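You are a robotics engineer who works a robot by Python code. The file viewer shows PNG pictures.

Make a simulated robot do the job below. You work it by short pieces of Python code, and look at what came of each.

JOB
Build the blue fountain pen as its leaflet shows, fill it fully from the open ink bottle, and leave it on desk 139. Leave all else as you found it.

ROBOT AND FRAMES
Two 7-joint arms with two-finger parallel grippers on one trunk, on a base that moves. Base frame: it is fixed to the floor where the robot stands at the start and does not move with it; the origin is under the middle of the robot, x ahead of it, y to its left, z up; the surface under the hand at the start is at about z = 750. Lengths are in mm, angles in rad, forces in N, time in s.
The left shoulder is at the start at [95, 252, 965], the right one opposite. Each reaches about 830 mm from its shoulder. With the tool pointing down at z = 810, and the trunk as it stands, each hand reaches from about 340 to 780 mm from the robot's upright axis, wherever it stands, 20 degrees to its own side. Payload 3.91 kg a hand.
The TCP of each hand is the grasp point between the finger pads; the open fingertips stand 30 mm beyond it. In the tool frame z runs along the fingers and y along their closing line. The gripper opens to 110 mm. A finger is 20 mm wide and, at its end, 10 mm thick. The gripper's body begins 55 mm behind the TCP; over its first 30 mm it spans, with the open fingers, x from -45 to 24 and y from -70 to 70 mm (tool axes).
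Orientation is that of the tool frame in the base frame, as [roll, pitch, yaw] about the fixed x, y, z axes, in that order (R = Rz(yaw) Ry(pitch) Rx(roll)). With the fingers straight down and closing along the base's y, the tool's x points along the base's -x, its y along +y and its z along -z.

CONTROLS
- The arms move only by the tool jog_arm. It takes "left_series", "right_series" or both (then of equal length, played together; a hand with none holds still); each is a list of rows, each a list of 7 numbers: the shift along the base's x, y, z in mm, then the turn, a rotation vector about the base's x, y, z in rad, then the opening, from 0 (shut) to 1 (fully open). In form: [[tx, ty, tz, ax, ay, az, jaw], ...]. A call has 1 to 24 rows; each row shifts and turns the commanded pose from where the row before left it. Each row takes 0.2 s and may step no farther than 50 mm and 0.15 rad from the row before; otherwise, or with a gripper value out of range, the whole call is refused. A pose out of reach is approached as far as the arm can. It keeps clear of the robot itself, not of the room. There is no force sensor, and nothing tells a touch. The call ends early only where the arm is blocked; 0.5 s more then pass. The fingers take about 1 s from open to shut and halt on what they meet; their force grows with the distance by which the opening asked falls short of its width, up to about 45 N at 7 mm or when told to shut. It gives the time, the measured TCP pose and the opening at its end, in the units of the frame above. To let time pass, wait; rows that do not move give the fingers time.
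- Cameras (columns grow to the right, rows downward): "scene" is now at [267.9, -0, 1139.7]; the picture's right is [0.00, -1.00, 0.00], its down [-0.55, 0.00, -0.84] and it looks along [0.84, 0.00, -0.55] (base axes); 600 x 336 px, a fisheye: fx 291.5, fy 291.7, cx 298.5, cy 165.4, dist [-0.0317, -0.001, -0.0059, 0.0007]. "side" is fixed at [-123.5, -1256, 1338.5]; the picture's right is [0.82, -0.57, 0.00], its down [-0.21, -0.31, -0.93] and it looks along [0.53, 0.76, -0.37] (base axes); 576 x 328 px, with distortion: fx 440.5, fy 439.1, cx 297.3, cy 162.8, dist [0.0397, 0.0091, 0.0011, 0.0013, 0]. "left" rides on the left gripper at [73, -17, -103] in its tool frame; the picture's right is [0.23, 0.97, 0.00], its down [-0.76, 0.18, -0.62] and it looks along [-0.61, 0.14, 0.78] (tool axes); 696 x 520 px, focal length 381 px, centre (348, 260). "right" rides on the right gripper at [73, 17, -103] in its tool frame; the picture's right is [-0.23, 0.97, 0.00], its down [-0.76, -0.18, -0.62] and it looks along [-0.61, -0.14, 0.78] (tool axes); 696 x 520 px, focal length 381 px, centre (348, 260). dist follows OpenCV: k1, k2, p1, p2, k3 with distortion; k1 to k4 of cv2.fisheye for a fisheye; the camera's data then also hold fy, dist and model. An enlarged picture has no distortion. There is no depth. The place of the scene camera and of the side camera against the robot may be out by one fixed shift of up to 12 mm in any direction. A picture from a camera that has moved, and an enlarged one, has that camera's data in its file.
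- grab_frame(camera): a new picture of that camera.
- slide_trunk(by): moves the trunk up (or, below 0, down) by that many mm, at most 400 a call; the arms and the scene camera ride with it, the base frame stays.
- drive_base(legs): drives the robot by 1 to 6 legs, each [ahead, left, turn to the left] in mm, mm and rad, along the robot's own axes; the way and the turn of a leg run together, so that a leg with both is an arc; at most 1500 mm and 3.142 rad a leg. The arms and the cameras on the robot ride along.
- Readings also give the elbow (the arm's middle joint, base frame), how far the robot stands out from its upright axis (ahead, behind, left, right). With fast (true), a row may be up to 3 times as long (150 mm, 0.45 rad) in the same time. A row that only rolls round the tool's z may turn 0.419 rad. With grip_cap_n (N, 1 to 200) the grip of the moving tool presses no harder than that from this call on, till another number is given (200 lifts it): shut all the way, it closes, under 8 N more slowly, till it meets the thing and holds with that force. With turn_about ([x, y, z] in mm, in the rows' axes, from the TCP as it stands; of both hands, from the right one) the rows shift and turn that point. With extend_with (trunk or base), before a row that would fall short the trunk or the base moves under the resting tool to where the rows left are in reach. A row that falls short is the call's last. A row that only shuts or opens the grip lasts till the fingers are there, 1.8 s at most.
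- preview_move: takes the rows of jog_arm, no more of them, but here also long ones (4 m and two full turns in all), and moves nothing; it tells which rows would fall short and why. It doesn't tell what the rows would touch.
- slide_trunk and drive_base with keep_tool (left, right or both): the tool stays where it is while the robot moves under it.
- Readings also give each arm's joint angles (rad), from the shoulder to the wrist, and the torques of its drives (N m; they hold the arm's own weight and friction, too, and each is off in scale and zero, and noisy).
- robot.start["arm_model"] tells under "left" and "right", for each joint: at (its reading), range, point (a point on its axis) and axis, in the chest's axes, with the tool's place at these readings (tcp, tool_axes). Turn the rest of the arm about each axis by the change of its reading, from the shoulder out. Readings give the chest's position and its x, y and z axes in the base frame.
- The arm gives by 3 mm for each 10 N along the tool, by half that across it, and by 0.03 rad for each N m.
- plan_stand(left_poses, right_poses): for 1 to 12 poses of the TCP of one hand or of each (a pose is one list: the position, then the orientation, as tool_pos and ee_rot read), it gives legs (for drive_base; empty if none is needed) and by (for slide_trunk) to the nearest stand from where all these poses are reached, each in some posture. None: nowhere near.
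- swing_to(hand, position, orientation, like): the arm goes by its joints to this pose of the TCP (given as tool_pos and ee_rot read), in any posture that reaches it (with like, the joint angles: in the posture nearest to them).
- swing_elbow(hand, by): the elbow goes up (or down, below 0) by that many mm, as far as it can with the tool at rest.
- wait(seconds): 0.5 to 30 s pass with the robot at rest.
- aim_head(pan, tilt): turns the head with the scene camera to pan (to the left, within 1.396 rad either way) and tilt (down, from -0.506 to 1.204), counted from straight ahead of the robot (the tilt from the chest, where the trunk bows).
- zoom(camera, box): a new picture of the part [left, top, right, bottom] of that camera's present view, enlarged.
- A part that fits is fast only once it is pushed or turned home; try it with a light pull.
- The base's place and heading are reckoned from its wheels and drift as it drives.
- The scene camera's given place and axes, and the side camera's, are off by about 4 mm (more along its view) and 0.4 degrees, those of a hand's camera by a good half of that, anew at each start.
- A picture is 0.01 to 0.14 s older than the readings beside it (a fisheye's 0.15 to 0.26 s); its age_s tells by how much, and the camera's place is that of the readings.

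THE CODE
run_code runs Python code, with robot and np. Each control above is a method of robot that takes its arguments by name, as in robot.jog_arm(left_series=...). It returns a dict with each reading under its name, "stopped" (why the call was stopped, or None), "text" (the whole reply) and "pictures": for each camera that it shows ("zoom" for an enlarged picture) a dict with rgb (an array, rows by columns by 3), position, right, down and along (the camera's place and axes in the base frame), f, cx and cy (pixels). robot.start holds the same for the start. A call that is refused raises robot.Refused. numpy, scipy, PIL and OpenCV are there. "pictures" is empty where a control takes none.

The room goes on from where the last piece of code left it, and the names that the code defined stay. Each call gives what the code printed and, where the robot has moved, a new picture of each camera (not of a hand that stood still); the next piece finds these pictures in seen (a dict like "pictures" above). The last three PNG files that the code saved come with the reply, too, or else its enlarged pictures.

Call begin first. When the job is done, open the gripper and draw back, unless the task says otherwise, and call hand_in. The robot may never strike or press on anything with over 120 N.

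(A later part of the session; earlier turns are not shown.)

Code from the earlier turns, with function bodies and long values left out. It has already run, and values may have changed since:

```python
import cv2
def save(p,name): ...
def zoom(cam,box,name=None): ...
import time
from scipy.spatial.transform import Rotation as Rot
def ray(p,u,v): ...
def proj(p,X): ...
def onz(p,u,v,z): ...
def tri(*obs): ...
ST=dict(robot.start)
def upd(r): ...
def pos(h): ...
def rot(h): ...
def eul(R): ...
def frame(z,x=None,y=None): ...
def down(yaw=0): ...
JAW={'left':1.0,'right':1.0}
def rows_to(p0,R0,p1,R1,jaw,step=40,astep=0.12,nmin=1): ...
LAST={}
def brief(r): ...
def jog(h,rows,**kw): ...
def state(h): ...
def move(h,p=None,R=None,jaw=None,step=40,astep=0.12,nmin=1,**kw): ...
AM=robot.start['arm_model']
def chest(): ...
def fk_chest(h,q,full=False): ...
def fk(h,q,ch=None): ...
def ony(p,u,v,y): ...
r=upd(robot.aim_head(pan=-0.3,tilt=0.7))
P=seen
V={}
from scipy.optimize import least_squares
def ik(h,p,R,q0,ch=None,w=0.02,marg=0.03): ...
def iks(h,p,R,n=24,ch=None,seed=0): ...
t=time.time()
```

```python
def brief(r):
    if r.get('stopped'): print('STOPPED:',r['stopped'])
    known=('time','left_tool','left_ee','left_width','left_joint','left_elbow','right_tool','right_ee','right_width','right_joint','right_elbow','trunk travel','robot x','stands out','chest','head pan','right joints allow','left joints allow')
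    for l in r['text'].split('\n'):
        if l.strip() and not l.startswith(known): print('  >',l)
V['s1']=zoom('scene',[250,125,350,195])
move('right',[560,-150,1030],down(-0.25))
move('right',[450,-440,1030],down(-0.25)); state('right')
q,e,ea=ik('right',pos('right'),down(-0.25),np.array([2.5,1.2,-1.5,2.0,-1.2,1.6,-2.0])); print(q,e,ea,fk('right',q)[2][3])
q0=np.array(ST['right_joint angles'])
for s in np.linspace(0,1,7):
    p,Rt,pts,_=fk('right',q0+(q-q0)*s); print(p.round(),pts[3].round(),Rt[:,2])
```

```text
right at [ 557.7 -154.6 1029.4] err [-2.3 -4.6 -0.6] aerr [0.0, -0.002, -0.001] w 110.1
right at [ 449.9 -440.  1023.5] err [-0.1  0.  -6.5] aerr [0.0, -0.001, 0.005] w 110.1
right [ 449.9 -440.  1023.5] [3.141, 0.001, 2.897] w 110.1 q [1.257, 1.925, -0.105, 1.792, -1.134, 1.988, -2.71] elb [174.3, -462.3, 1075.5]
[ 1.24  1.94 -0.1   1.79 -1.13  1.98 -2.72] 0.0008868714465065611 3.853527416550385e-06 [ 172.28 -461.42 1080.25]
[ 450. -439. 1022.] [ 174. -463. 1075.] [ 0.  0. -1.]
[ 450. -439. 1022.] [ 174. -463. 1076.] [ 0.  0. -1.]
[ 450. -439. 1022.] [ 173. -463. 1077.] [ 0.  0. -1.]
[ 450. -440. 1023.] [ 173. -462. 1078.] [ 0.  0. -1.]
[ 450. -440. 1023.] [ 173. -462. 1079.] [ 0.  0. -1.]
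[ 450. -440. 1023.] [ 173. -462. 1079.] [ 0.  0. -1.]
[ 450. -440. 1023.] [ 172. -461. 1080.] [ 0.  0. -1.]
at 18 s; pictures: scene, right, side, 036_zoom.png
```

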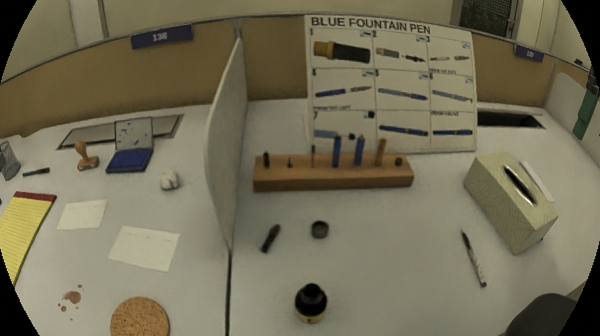

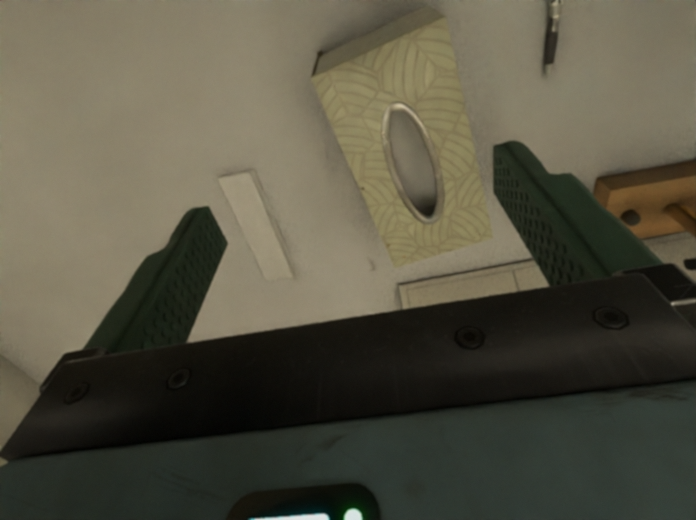

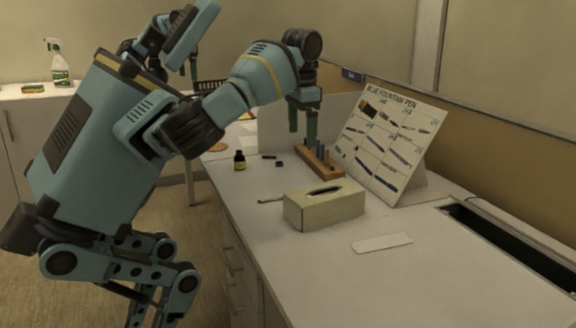

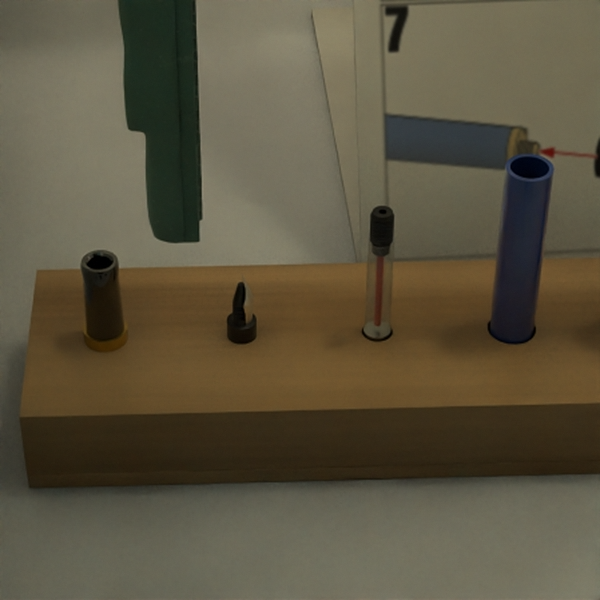

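```python
def path(h,q,n=7):
    q0=np.array(ST[h+'_joint angles'])
    for s in np.linspace(0,1,n):
        p,Rt,pts,_=fk(h,q0+(q-q0)*s); print('   tcp',p.round(),'elb',pts[3].round(),'wr',pts[5].round(),'z',Rt[:,2],'x',Rt[:,0])
pt=np.array([600,-300,950.])
q,e,ea=ik('right',pt,down(-0.25),np.array([2.6,1.0,-1.7,1.8,-1.3,1.6,-2.3])); print(q,e,ea); path('right',q)
```

```text
[ 2.74  1.18 -1.69  1.78 -1.3   1.88 -2.26] 4.2827540995555627e-05 1.2555314596904845e-07
   tcp [ 450. -439. 1022.] elb [ 174. -463. 1075.] wr [ 450. -440. 1212.] z [ 0.  0. -1.] x [-0.97  0.24 -0.  ]
   tcp [ 462. -443.  979.] elb [ 182. -477. 1030.] wr [ 458. -466. 1168.] z [ 0.02  0.12 -0.99] x [-0.95  0.3   0.02]
   tcp [ 488. -426.  945.] elb [ 208. -483.  995.] wr [ 485. -466. 1131.] z [ 0.02  0.21 -0.98] x [-0.95  0.31  0.05]
   tcp [ 521. -396.  926.] elb [ 246. -483.  977.] wr [ 521. -443. 1110.] z [ 0.    0.24 -0.97] x [-0.95  0.29  0.07]
   tcp [ 554. -360.  922.] elb [ 287. -476.  979.] wr [ 557. -402. 1107.] z [-0.02  0.22 -0.98] x [-0.96  0.26  0.08]
   tcp [ 581. -325.  931.] elb [ 323. -464. 1000.] wr [ 585. -351. 1119.] z [-0.02  0.14 -0.99] x [-0.97  0.24  0.05]
   tcp [ 600. -300.  950.] elb [ 349. -447. 1038.] wr [ 600. -300. 1140.] z [ 0.  0. -1.] x [-0.97  0.25 -0.  ]
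at 18 s; pictures: none, as the robot has not moved
```

```python
def swing(h,p,R,q):
    r=upd(robot.swing_to(hand=h,position=[float(a) for a in p],orientation=eul(R),like=[float(a) for a in q])); brief(r); LAST['r']=r; state(h)
pt=np.array([610,-270,970.])
q,e,ea=ik('right',pt,down(-0.25),np.array([2.6,1.0,-1.7,1.8,-1.3,1.6,-2.3])); print(q,e)
swing('right',pt,down(-0.25),q)
move('right',[660,-100,950],down(-0.25))
move('right',[715,-30,885],down(-0.25)); state('right')
```

```text
[ 2.77  1.09 -1.68  1.75 -1.25  1.89 -2.2 ] 4.0627438173107406e-05
right [ 610.7 -269.3  969.9] [-3.139, 0.004, 2.891] w 110.1 q [2.681, 1.093, -1.576, 1.749, -1.286, 1.922, -2.187] elb [373.6, -431.9, 1047.4]
right at [659.4 -99.9 947.9] err [-0.6  0.1 -2.1] aerr [0.003, 0.006, -0.002] w 110.1
right at [715.4 -30.7 887.5] err [ 0.4 -0.7  2.5] aerr [0.002, 0.002, -0.002] w 110.1
right [715.4 -30.7 887.5] [3.14, -0.002, 2.89] w 110.1 q [2.473, 0.436, -1.641, 1.401, -1.351, 1.646, -1.927] elb [517.4, -261.4, 1046.5]
at 24 s; pictures: scene, right, side
```

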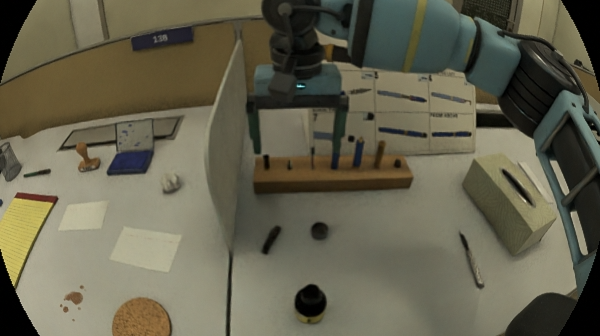

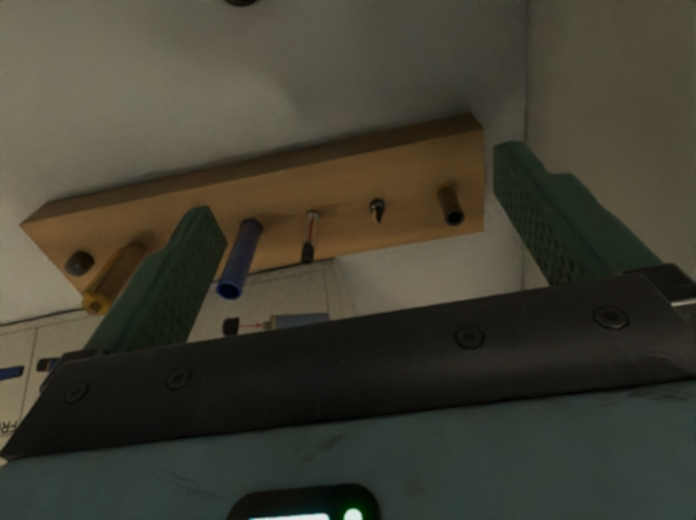

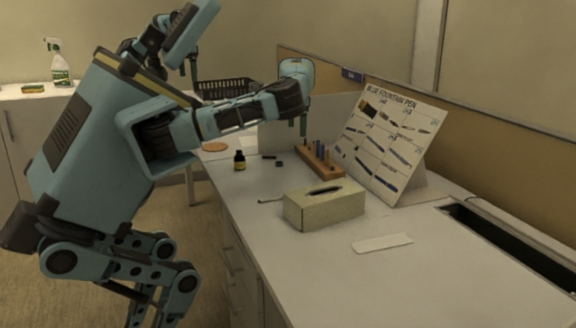

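```python
def snap(cam,box,name=None):
    p=zoom(cam,box,name); 
    if cam in('left','right'): p['tp']=pos(cam); p['tR']=rot(cam)
    p['cam']=cam
    return p
def zat(cam,X,half=45,name=None):
    f=robot.grab_frame(camera=cam)['pictures'][cam]; u,v=proj(f,X); H,W=f['rgb'].shape[:2]
    hw=half*W/H if cam!='scene' else half
    u=np.clip(u,hw,W-hw); v=np.clip(v,half,H-half)
    return snap(cam,[u-hw,v-half,u+hw,v+half],name)
V['a1']=snap('right',[360,150,492,249],'a.png')
V['a2']=snap('right',[200,200,344,308],'b.png')
P=seen['right']
print(onz(P,527,20,750),onz(P,526,130,750),onz(P,526,240,750))
for k in('a1','a2'): print({a:b for a,b in V[k].items() if a not in('rgb','tR')})
```

```text
[717.23  76.9  750.  ] [777.41  64.3  750.  ] [864.38  46.84 750.  ]
{'position': array([649.7,   3.7, 989.8]), 'right': array([0.46, 0.89, 0.  ]), 'down': array([ 0.69, -0.36,  0.62]), 'along': array([ 0.55, -0.29, -0.78]), 'f': 2002.1, 'cx': -61.7, 'cy': 577.8, 'age_s': 0.053, 'tp': array([715.4, -30.7, 887.5]), 'cam': 'right'}
{'position': array([649.7,   3.7, 989.8]), 'right': array([0.46, 0.89, 0.  ]), 'down': array([ 0.69, -0.36,  0.62]), 'along': array([ 0.55, -0.29, -0.78]), 'f': 1835.3, 'cx': 713.9, 'cy': 288.9, 'age_s': 0.053, 'tp': array([715.4, -30.7, 887.5]), 'cam': 'right'}
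at 24 s; pictures: a.png, b.png
```

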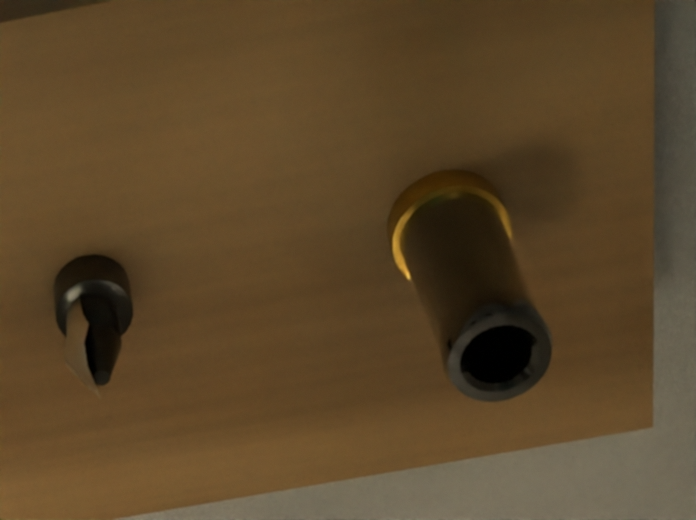

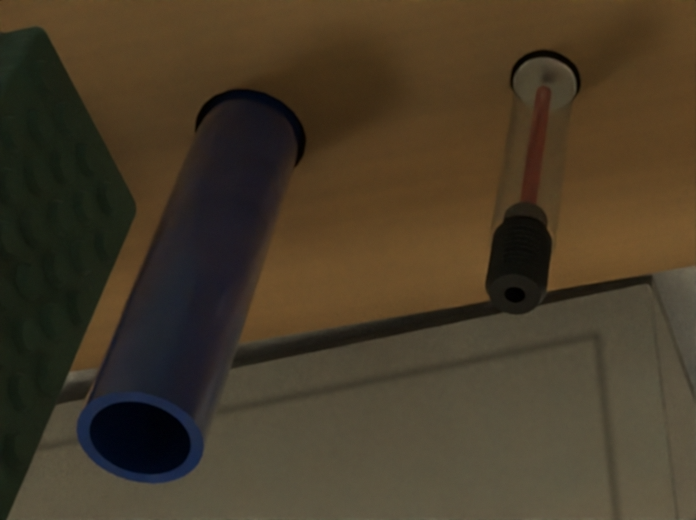

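```python
def tilt(yaw,pitch): # fingers lean forward by pitch, heading yaw
    return Rot.from_rotvec([0,0,yaw])*Rot.from_rotvec([0,-pitch,0])*down(0)
move('right',[690,-120,960],down(-0.25))
move('right',[780,-260,1030],tilt(-0.25,0.7)); state('right')
```

```text
right at [ 689.8 -121.1  960.9] err [-0.2 -1.1  0.9] aerr [-0.001, -0.003, 0.003] w 110.1
right at [ 778.3 -257.1 1028.8] err [-1.7  2.9 -1.2] aerr [0.001, -0.0, 0.005] w 110.1
right [ 778.3 -257.1 1028.8] [3.14, 0.7, 2.896] w 110.1 q [2.683, 0.897, -1.621, 1.555, -1.831, 1.44, -2.257] elb [419.8, -390.9, 1072.8]
at 27 s; pictures: scene, right, side
```

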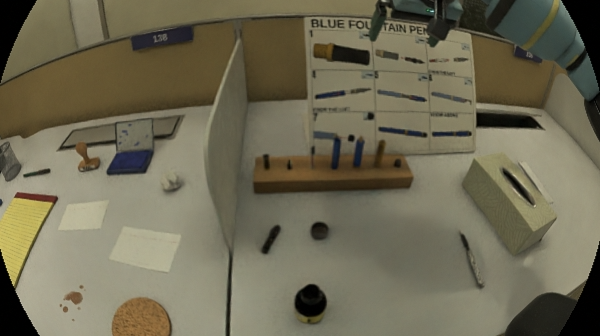

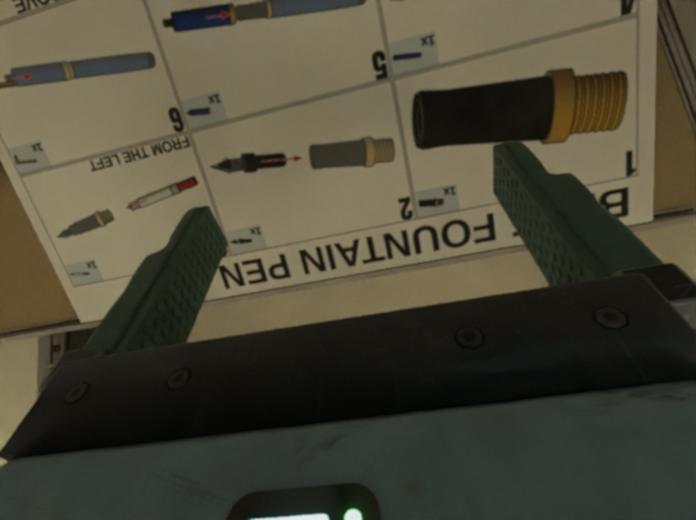

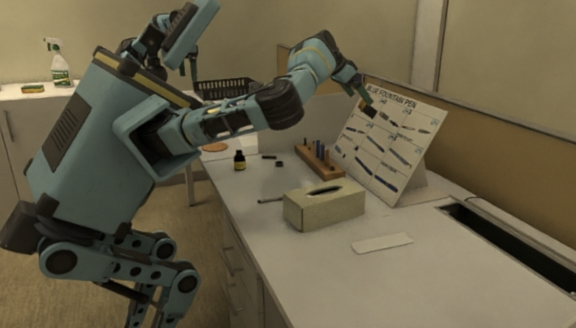

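```python
def enh(p,name,g=0.6,flip=False):
    a=p['rgb'].astype(float)/255; a=np.clip(a/np.percentile(a,99.5),0,1)**g
    a=(a*255).astype(np.uint8)
    save(a[::-1,::-1].copy() if flip else a,name)
enh(zoom('right',[200,90,400,230]),'a.png',flip=True)
enh(zoom('right',[50,145,210,265]),'b.png',flip=True)
enh(zoom('right',[400,20,640,200]),'c.png',flip=True)
```

```text
at 27 s; pictures: a.png, b.png, c.png
```

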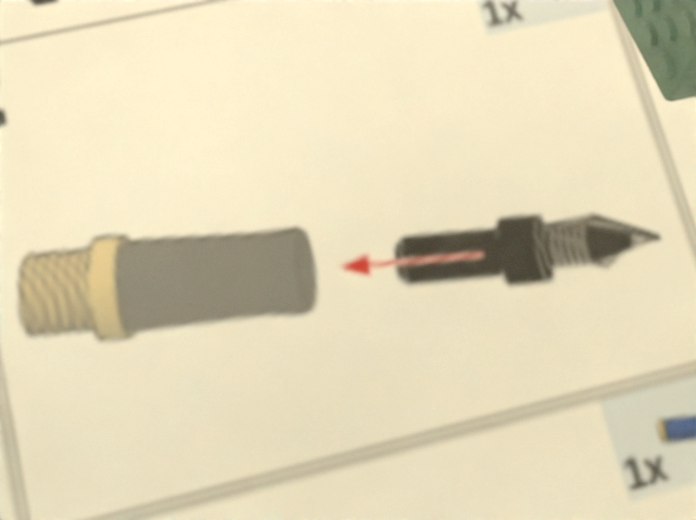

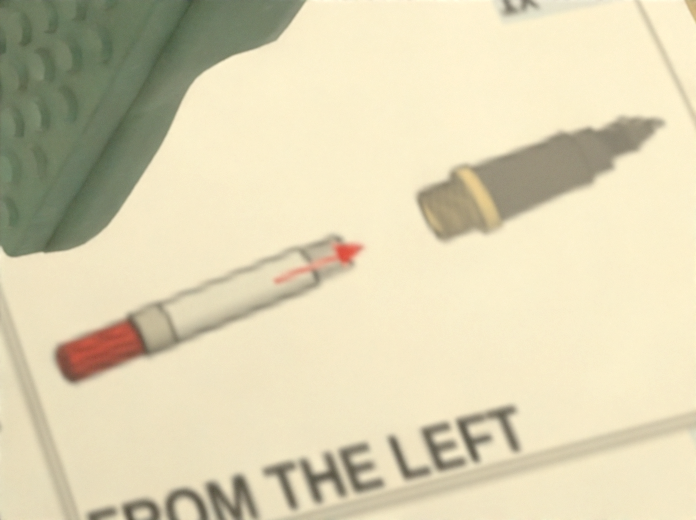

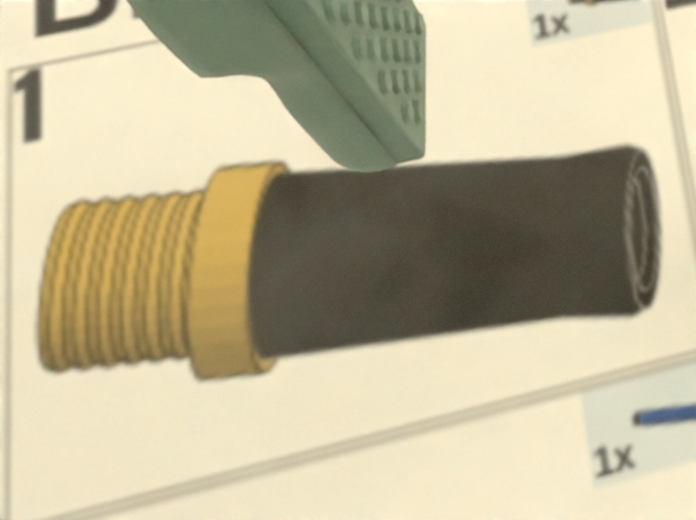

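```python
move('right',[690,-100,930],tilt(-0.25,0.7))
move('right',[700,-62,850],tilt(-0.25,0.7)); state('right')
V['b0']=robot.grab_frame(camera='right')['pictures']['right']
```

```text
right at [692.  -99.3 925.5] err [ 2.   0.7 -4.5] aerr [0.0, -0.001, -0.004] w 110.1
right at [699.3 -63.8 850.9] err [-0.7 -1.8  0.9] aerr [0.001, -0.0, -0.004] w 110.1
right [699.3 -63.8 850.9] [3.14, 0.7, 2.887] w 110.1 q [2.407, 0.653, -1.676, 2.04, -2.14, 1.56, -1.487] elb [491.5, -329.3, 1013.6]
at 29 s; pictures: scene, right, side
```

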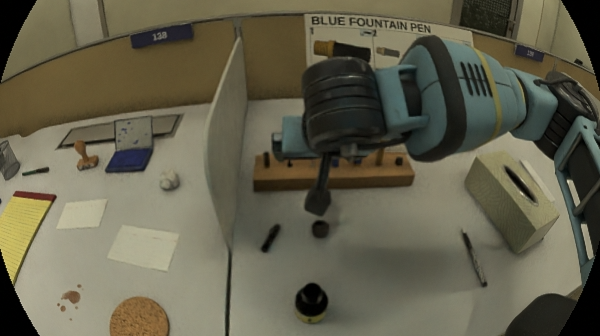

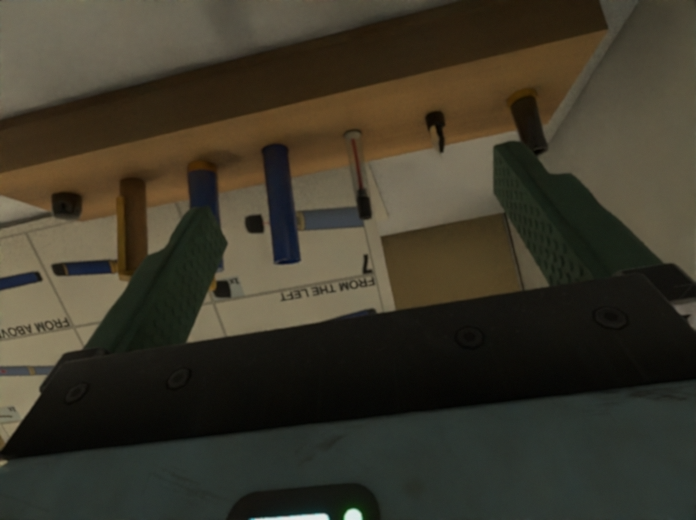

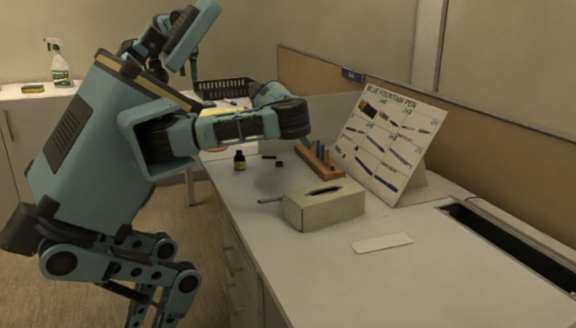

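```python
V['b1']=snap('right',[245,120,449,272]); enh(V['b1'],'a.png',0.7)
V['b2']=snap('right',[415,65,565,177]); enh(V['b2'],'b.png',0.7)
V['b3']=snap('right',[40,150,240,300]); enh(V['b3'],'c.png',0.7)
```

```text
at 29 s; pictures: a.png, b.png, c.png
```

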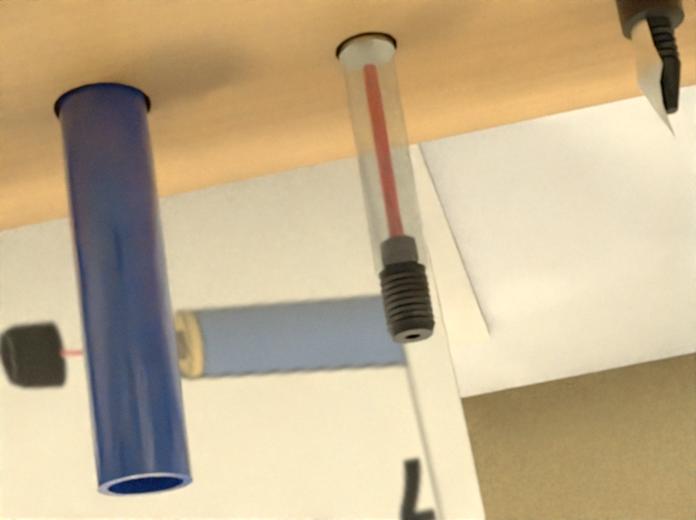

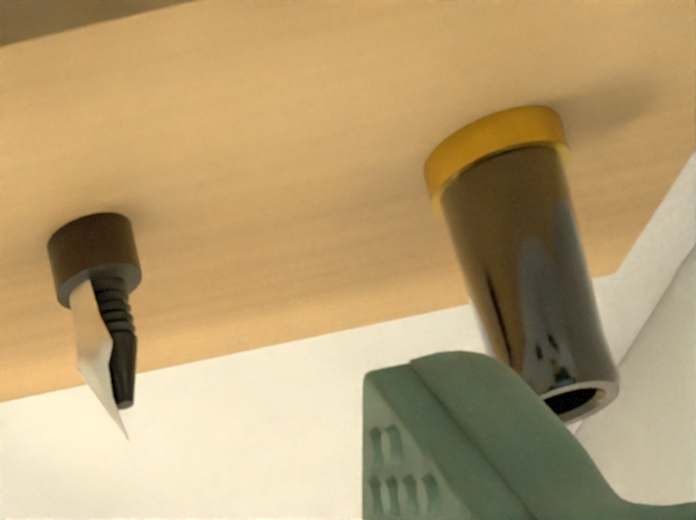

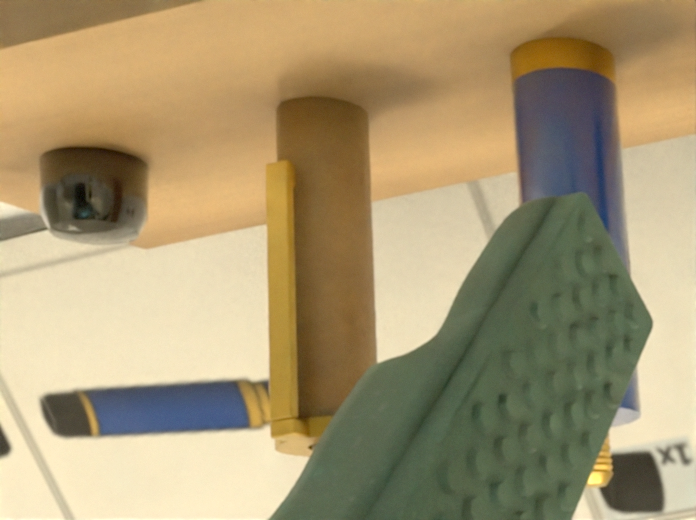

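```python
V['b4']=snap('right',[300,140,420,230]); enh(V['b4'],'a.png',0.5)
enh(V['a1'],'b.png',0.5)
```

```text
at 29 s; pictures: a.png, b.png
```

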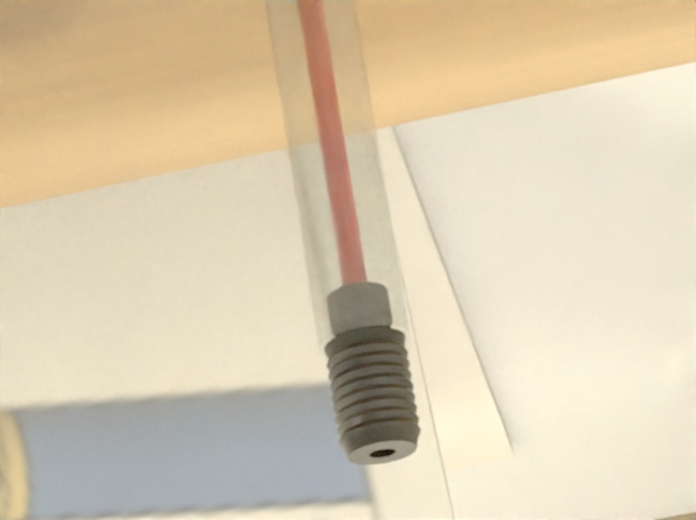

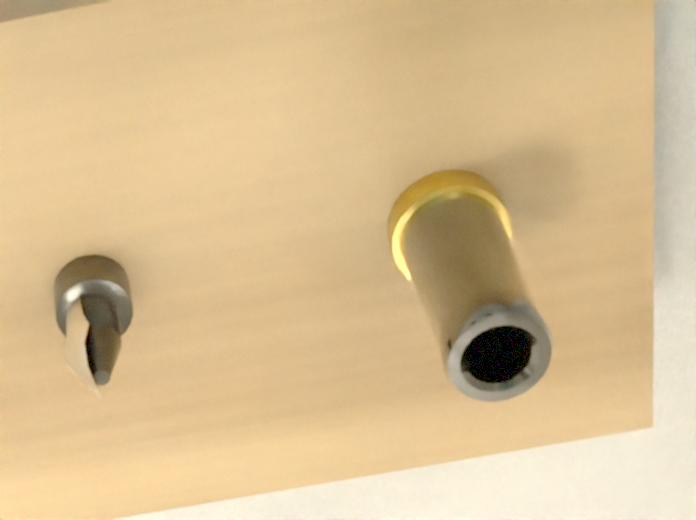

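```python
OBS=[('sec','a1',499.5,356.5),('nibtip','a1',101,397),('rackBL','a1',652,427),('conv','a2',514,294),('bar','a2',140.5,437.5),
('conv','b1',412,336),('bar','b1',145,484),('nibtip','b2',129,441),('conv','b4',382,453),('rackBL','b2',617,273),('sec','b2',574,401)]
def tris(OBS):
    out={}
    for n in dict.fromkeys(o[0] for o in OBS):
        ob=[(V[o[1]],o[2],o[3]) for o in OBS if o[0]==n]
        if len(ob)>1: X,res=tri(*ob); out[n]=X; print(n,X,res)
    return out
T=tris(OBS)
move('right',[660,-120,940],down(-0.25))
def roll(h,a,jaw=None,step=0.4,dz=0,**kw):
    # turn about the tool's own z by a, advancing dz along it
    n=int(np.ceil(abs(a)/step)); z=rot(h).apply([0,0,1]); jaw=JAW[h] if jaw is None else jaw
    return jog(h,[[*map(float,z*dz/n),*map(float,z*a/n),float(jaw)] for i in range(n)],**kw)
roll('right',2.4); state('right')
```

```text
sec [776.57   5.05 810.46] [0.87, 0.87]
nibtip [765.63 -36.1  804.64] [0.21, 0.21]
rackBL [816.55  18.51 780.87] [0.45, 0.45]
conv [754.81 -76.14 826.25] [0.39, 0.19, 0.21]
bar [ 743.89 -116.49  840.57] [0.29, 0.29]
right at [ 661.5 -120.8  945. ] err [ 1.5 -0.8  5. ] aerr [0.004, 0.0, 0.003] w 110.1
right [ 660.6 -121.   942.8] [-3.136, -0.004, 0.49] w 110.1 q [2.625, 0.726, -1.639, 1.653, -1.25, 1.738, 0.452] elb [458.9, -348.3, 1073.7]
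at 33 s; pictures: scene, right, side
```

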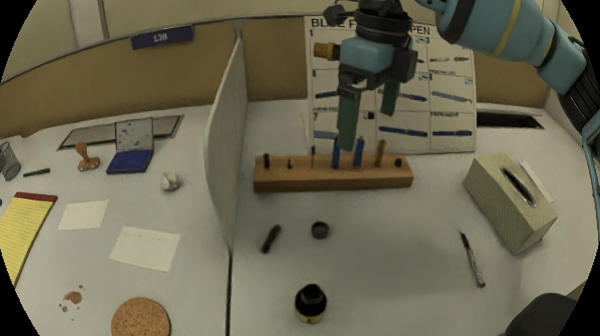

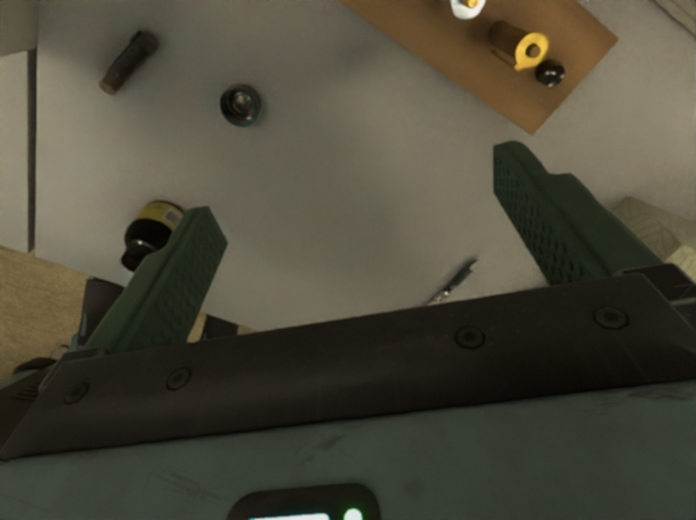

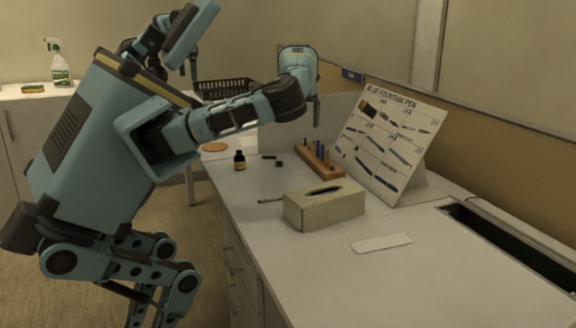

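```python
def settle(h,n=2): return jog(h,[[0,0,0,0,0,0,float(JAW[h])]]*n)
move('right',[765,-70,915],down(-2.65)); settle('right'); state('right')
V['c1']=zat('right',T['conv'],75,'a.png'); V['c2']=zat('right',(T['sec']+T['nibtip'])/2,55,'b.png')
for k in('c1','c2'):
    print(k,{n:proj(V[k],X).round(1) for n,X in T.items()})
```

```text
right at [766.9 -68.2 915.2] err [1.9 1.8 0.2] aerr [0.0, 0.009, 0.001] w 110.1
right [767.1 -67.8 915.3] [-3.14, 0.003, 0.495] w 110.1 q [2.517, 0.375, -1.681, 1.094, -1.325, 1.698, 0.222] elb [517.7, -247.4, 1059.1]
c1 {'sec': array([-149.9,  -57.5]), 'nibtip': array([123.1,  80. ]), 'rackBL': array([-175.2, -430.3]), 'conv': array([350. , 263.4]), 'bar': array([579.8, 429.1])}
c2 {'sec': array([157. , 163.1]), 'nibtip': array([527.4, 349.7]), 'rackBL': array([ 122.6, -342.7]), 'conv': array([835.2, 598.4]), 'bar': array([1146.9,  823.2])}
at 34 s; pictures: scene, right, side, a.png, b.png
```

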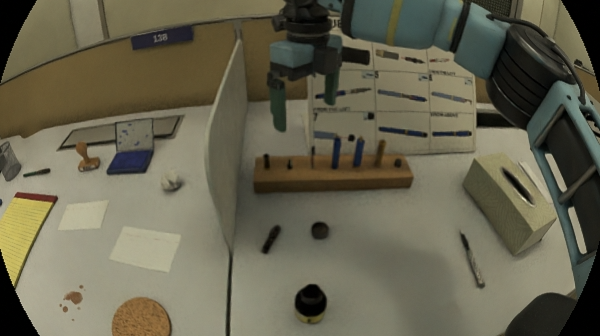

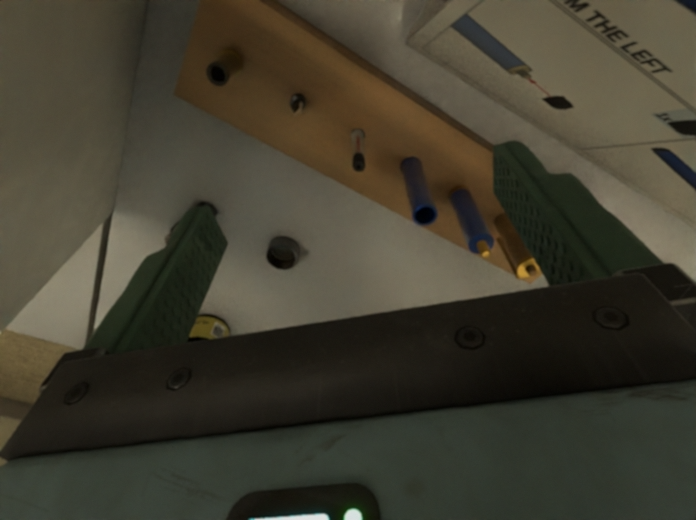

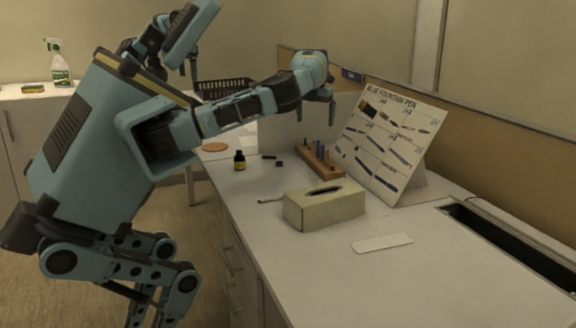

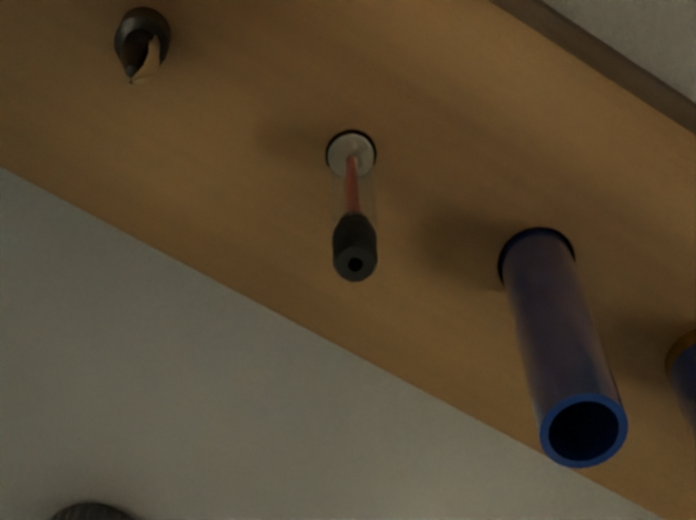

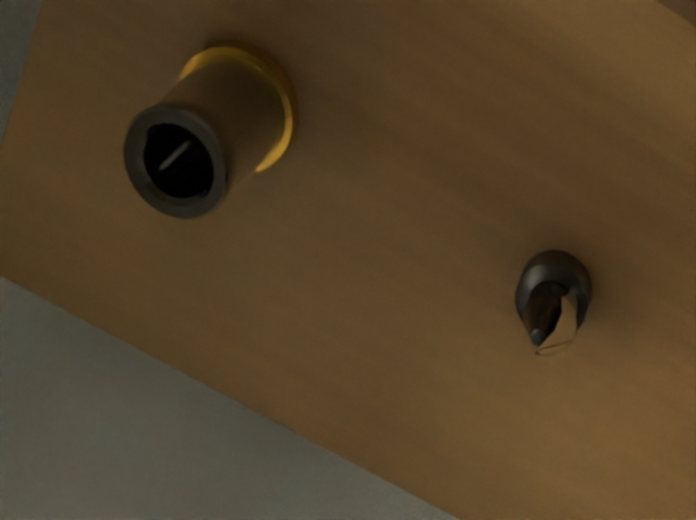

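```python
OBS+=[('conv','c1',355.5,264.5),('bar','c1',583.5,430.5),('nibtip','c1',131,84),('sec','c2',176.5,161.5),('nibtip','c2',536,354)]
T=tris(OBS)
move('right',[720,-90,925],down(-2.65))
roll('right',2.28); state('right')
move('right',[752,-68,890],down(1.35)); settle('right'); state('right')
V['d1']=zat('right',(T['conv']+T['bar'])/2,65,'a.png'); V['d2']=zat('right',(T['sec']+T['nibtip'])/2,50,'b.png')
for k in('d1','d2'):
    print(k,{n:proj(V[k],X).round(1) for n,X in T.items()})
```

```text
sec [777.01   4.47 809.93] [0.3, 1.52, 1.26]
nibtip [765.49 -36.69 804.66] [0.41, 0.81, 0.73, 0.47]
rackBL [816.55  18.51 780.87] [0.45, 0.45]
conv [754.97 -76.42 826.18] [0.22, 0.39, 0.42, 0.6]
bar [ 743.98 -116.76  840.57] [0.14, 0.48, 0.37]
right at [719.5 -90.3 925. ] err [-0.5 -0.3  0. ] aerr [0.0, -0.002, 0.003] w 110.1
right [717.4 -92.1 924.6] [-3.14, 0.004, -1.786] w 110.1 q [2.684, 0.534, -1.866, 1.4, -1.175, 1.588, 2.597] elb [486.5, -293.3, 1094.1]
right at [752.9 -70.4 887.7] err [ 0.9 -2.4 -2.3] aerr [0.004, -0.002, 0.007] w 110.1
right [752.8 -70.3 887.8] [-3.138, 0.004, -1.785] w 110.1 q [2.588, 0.421, -1.874, 1.236, -1.208, 1.541, 2.543] elb [509.7, -259.5, 1077.8]
d1 {'sec': array([497.6, 895.5]), 'nibtip': array([452.7, 642.4]), 'rackBL': array([325.6, 918.2]), 'conv': array([391.1, 429.4]), 'bar': array([296.9,  52.3])}
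d2 {'sec': array([378.7, 420.5]), 'nibtip': array([320.4,  91.6]), 'rackBL': array([155.1, 450. ]), 'conv': array([ 240.2, -185.4]), 'bar': array([ 117.8, -675.7])}
at 38 s; pictures: scene, right, side, a.png, b.png
```

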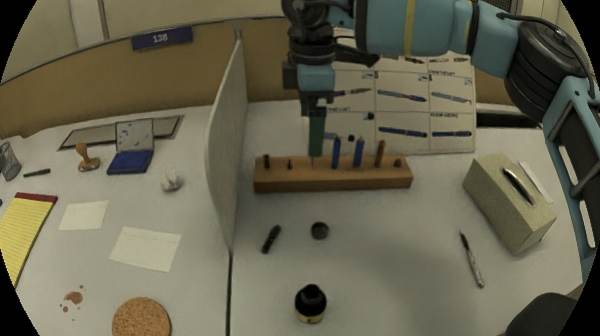

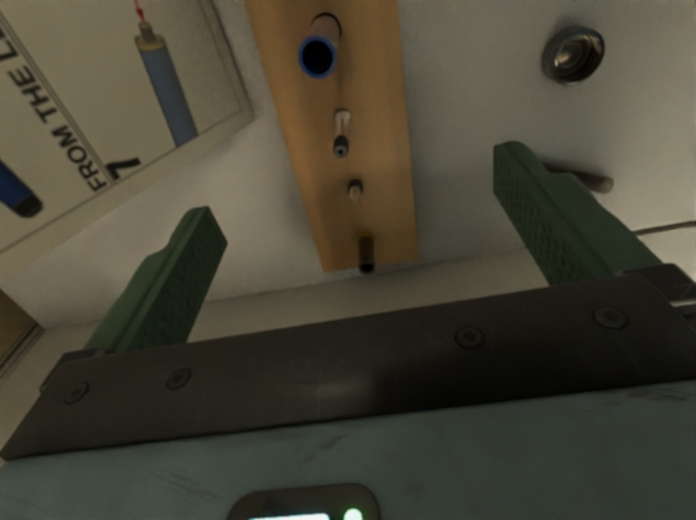

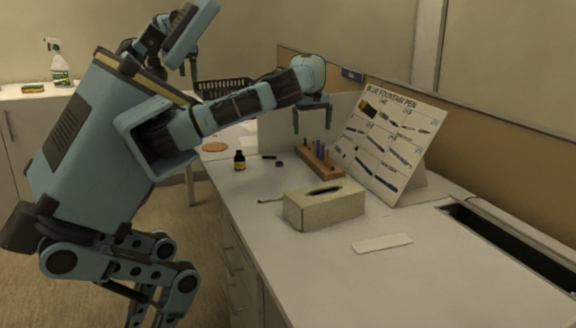

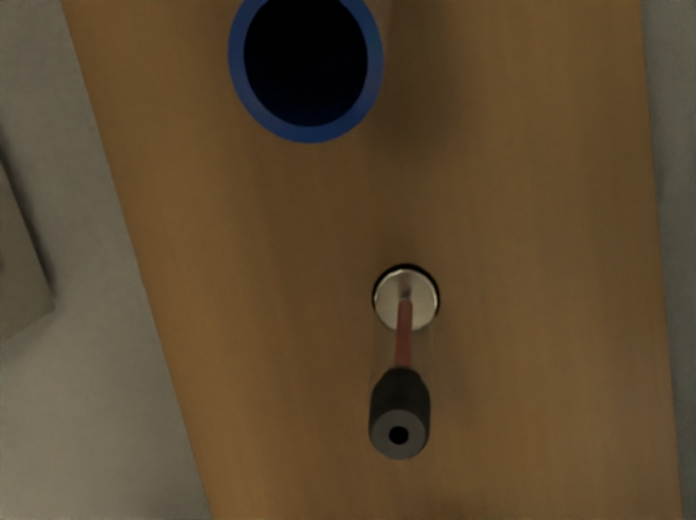

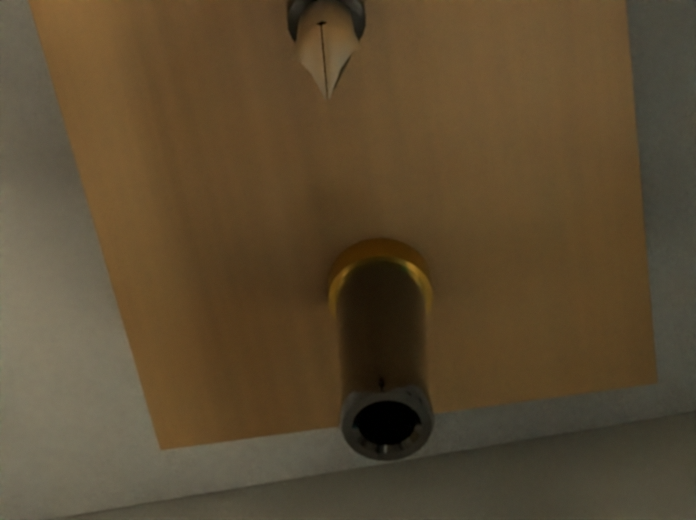

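```python
OBS+=[('conv','d1',399,435),('bar','d1',306,58.5),('sec','d2',387.5,425),('nibtip','d2',327,100),('rackBL','d2',161,449)]
CAL={'left':np.zeros(6),'right':np.zeros(6)}
def cor(p,c=None):
    # picture with the hand camera's mounting error (tool axes) applied
    if p.get('cam') not in CAL: return p
    c=CAL[p['cam']] if c is None else c; R=p['tR']; dR=Rot.from_rotvec(R.apply(c[3:]))
    q=dict(p); q['position']=np.array(p['position'])+R.apply(c[:3])
    for k in('right','down','along'): q[k]=dR.apply(p[k])
    return q
def BA(OBS,h,X0,show=True):
    names=list(dict.fromkeys(o[0] for o in OBS)); 
    poses=list(dict.fromkeys(tuple(V[o[1]]['tp']) for o in OBS))
    def f(x):
        c=x[:6]; X=x[6:6+3*len(names)].reshape(-1,3); D=x[6+3*len(names):].reshape(-1,6); r=[]
        for n,k,u,v in OBS:
            i=poses.index(tuple(V[k]['tp'])); p=cor(V[k],c+D[i]); Xi=X[names.index(n)]
            d=np.linalg.norm(Xi-p['position']); r+=list((proj(p,Xi)-[u,v])*d/p['f']/0.12)
        return np.r_[r,c[:3]/2,c[3:]/0.004,D[:,:3].ravel()/0.15,D[:,3:].ravel()/0.001]
    s=least_squares(f,np.r_[np.zeros(6),np.ravel([X0[n] for n in names]),np.zeros(6*len(poses))],x_scale='jac')
    cov=np.linalg.inv(s.jac.T@s.jac)
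    if show:
        print('cal',s.x[:3],np.round(s.x[3:6],4).tolist(),'sd',np.round(np.sqrt(np.diag(cov))[:9],3).tolist(),'cost',s.cost)
        print('res mm',(s.fun[:2*len(OBS)]*0.12).round(2)); print(np.round(s.x[6+3*len(names):].reshape(-1,6)*[1,1,1,1000,1000,1000],2))
    return s.x[:6],dict(zip(names,s.x[6:6+3*len(names)].reshape(-1,3)))
c,T=BA(OBS,'right',T); CAL['right']=c; print(T)
d2=cor(V['d2']); d1=cor(V['d1'])
zr=T['rackBL'][2]
print('rackFL',onz(d2,657,381,zr))
P=dict(seen['right'],cam='right',tp=pos('right'),tR=rot('right')); P=cor(P)
print('divider foot',onz(P,50,328,750),onz(P,300,283,750),onz(P,520,251,750),'leaflet corner',onz(P,254,118,750),onz(P,0,282,750))
```

```text
cal [-1.29  0.16  2.66] [0.0052, 0.0044, -0.0019] sd [0.537, 0.384, 0.937, 0.001, 0.002, 0.003, 0.253, 0.377, 0.51] cost 39.289674488218054
res mm [ 0.29 -0.14 -0.15  0.12 -0.25  0.11  0.08  0.    0.12 -0.07  0.09  0.05 -0.14  0.05  0.29 -0.    0.03 -0.02  0.22 -0.06 -0.5   0.    0.    0.07
  0.01  0.05 -0.04 -0.13 -0.25  0.08  0.22 -0.   -0.04 -0.16 -0.05  0.05 -0.1   0.08  0.25 -0.09 -0.03  0.01]
[[-0.12  0.12  0.08 -0.38 -0.69 -0.01]
 [-0.01 -0.05  0.03 -0.04  0.27 -0.12]
 [-0.02 -0.13 -0.15  1.41 -0.34  0.11]
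 [ 0.15  0.06  0.05 -0.66  1.04 -0.1 ]]
{'sec': array([776.15,   3.99, 808.78]), 'nibtip': array([764.94, -36.56, 803.74]), 'rackBL': array([815.23,  17.15, 779.63]), 'conv': array([754.49, -76.11, 825.1 ]), 'bar': array([ 743.81, -115.91,  839.35])}
rackFL [749.16  35.35 779.63]
divider foot [1096.3    -9.08  750.  ] [852.54  41.4  750.  ] [678.59  85.25 750.  ] leaflet corner [809.36 -90.67 750.  ] [1083.98  -67.92  750.  ]
at 38 s; pictures: none, as the robot has not moved
```

```python
def grip(h,w,n=3,**kw):
    j=float(np.clip(w/110,0,1)); r=jog(h,[[0,0,0,0,0,0,j]]*n,**kw); print(h,'width',ST[h+'_width'],pos(h)); return r
def draw(p,polys,name,g=0.7,col=(255,0,0)):
    a=p['rgb'].astype(float)/255; a=(np.clip(a/np.percentile(a,99.5),0,1)**g*255).astype(np.uint8).copy(); q=cor(p)
    for i,pl in enumerate(polys):
        c=[(255,0,0),(0,255,0),(0,160,255),(255,0,255),(255,255,0)][i%5] if col is None else col
        pl=np.atleast_2d(pl); uv=np.array([proj(q,X) for X in pl])
        if len(uv)==1: cv2.drawMarker(a,tuple(int(round(t)) for t in uv[0]),c,cv2.MARKER_CROSS,12,1)
        else: cv2.polylines(a,[np.round(uv*16).astype(np.int32)],False,c,1,cv2.LINE_AA,4)
    save(a,name)
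def tw(h,X): return pos(h)+rot(h).apply(X)
def wt(h,X): return rot(h).inv().apply(np.array(X)-pos(h))
def circ(c,r,ax=(0,0,1),n=40):
    R=frame(ax,x=[0.3,0.9,0.13]); t=np.linspace(0,2*np.pi,n+1); return np.array(c)+R.apply(np.c_[r*np.cos(t),r*np.sin(t),0*t])
grip('right',22)
p=snap('scene',[240,0,400,170])
draw(p,[tw('right',[[-45,y,-55],[-45,y,-135]]) for y in(-70,0,70)]+[tw('right',[[-10,11,30],[10,11,30],[10,11,-20]])],'a.png',col=None)
p=snap('right',[250,130,450,280]); V['f1']=p; w=ST['right_width']/2
draw(p,[tw('right',[[10,s*w,-10],[10,s*w,30],[-10,s*w,30],[-10,s*w,-10]]) for s in(1,-1)],'b.png')
```

```text
right width 21.5 [752.8 -70.4 887.9]
at 40 s; pictures: scene, right, side, a.png, b.png
```

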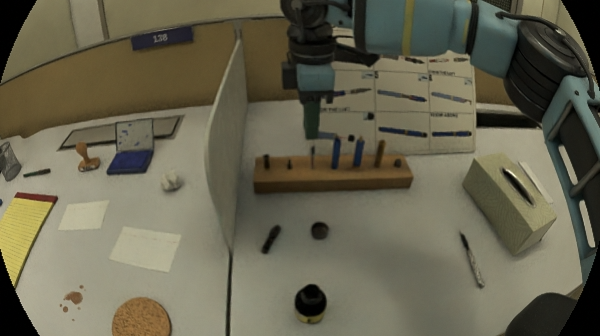

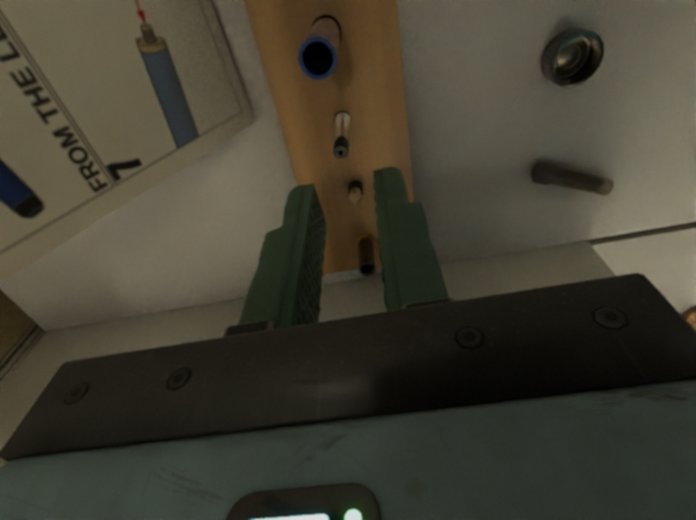

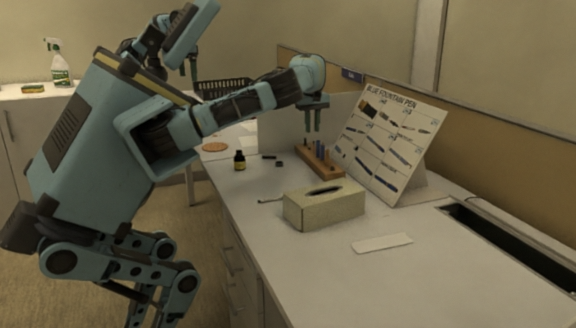

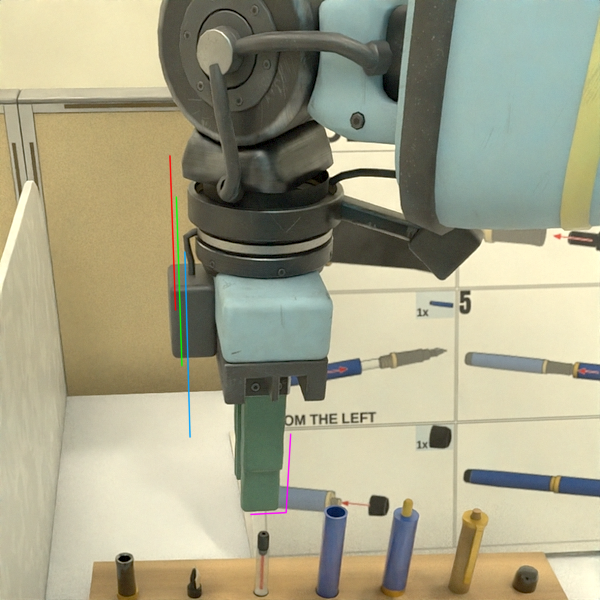

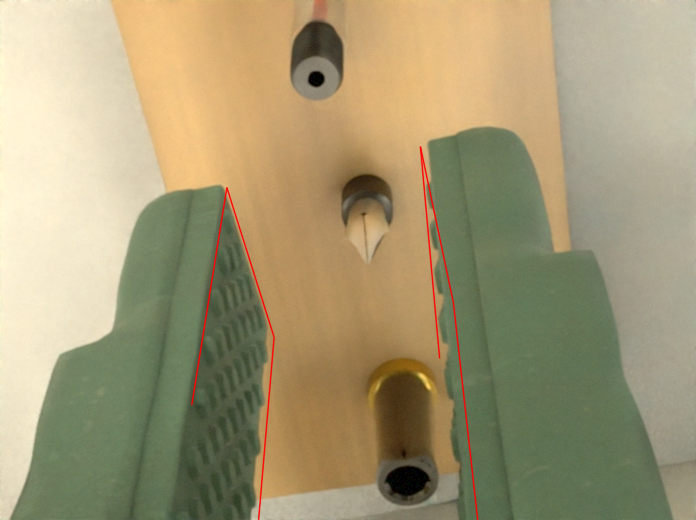

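```python
nib=(T['sec']+T['conv'])/2; nib[2]=zr; print(nib)
sec=T['sec'].copy()
def at(X,z): return np.array([X[0],X[1],z],float)
polys=[circ(at(nib,zr),4.2),circ(at(nib,zr+6),4.2),circ(sec,5.3),circ(sec,3.5),circ(at(sec,zr),6.5),circ(at(sec,zr+3),6.5)]
draw(V['b2'],polys,'a.png',col=None); draw(V['a1'],polys,'b.png',col=None)
def goto(h,p,R,tol=0.25,atol=0.003,it=4,**kw):
    p=np.array(p,float)
    for i in range(it):
        jog(h,rows_to(pos(h),rot(h),p,R,JAW[h],**kw)+[[0,0,0,0,0,0,float(JAW[h])]])
        e=pos(h)-p; ea=(rot(h)*R.inv()).as_rotvec()
        print(' ',h,'err',e,np.round(ea,4).tolist())
        if LAST['r'].get('stopped') or (np.abs(e).max()<=tol and np.abs(ea).max()<=atol): break
R0=down(1.35)
goto('right',at(nib,850),R0)
V['e1']=zat('right',at(nib,790),50); draw(V['e1'],polys,'c.png',col=None)
```

```text
[765.32 -36.06 779.63]
  right err [-1.12  0.16 -0.8 ] [-0.0035, -0.0019, -0.0074]
  right err [0.38 0.36 1.7 ] [0.0066, 0.0022, 0.0016]
  right err [-0.52  0.56  0.7 ] [-0.002, -0.0043, 0.0046]
  right err [ 2.18 -0.64  0.4 ] [0.0005, 0.0066, -0.0074]
at 42 s; pictures: scene, right, side, a.png, b.png, c.png
```

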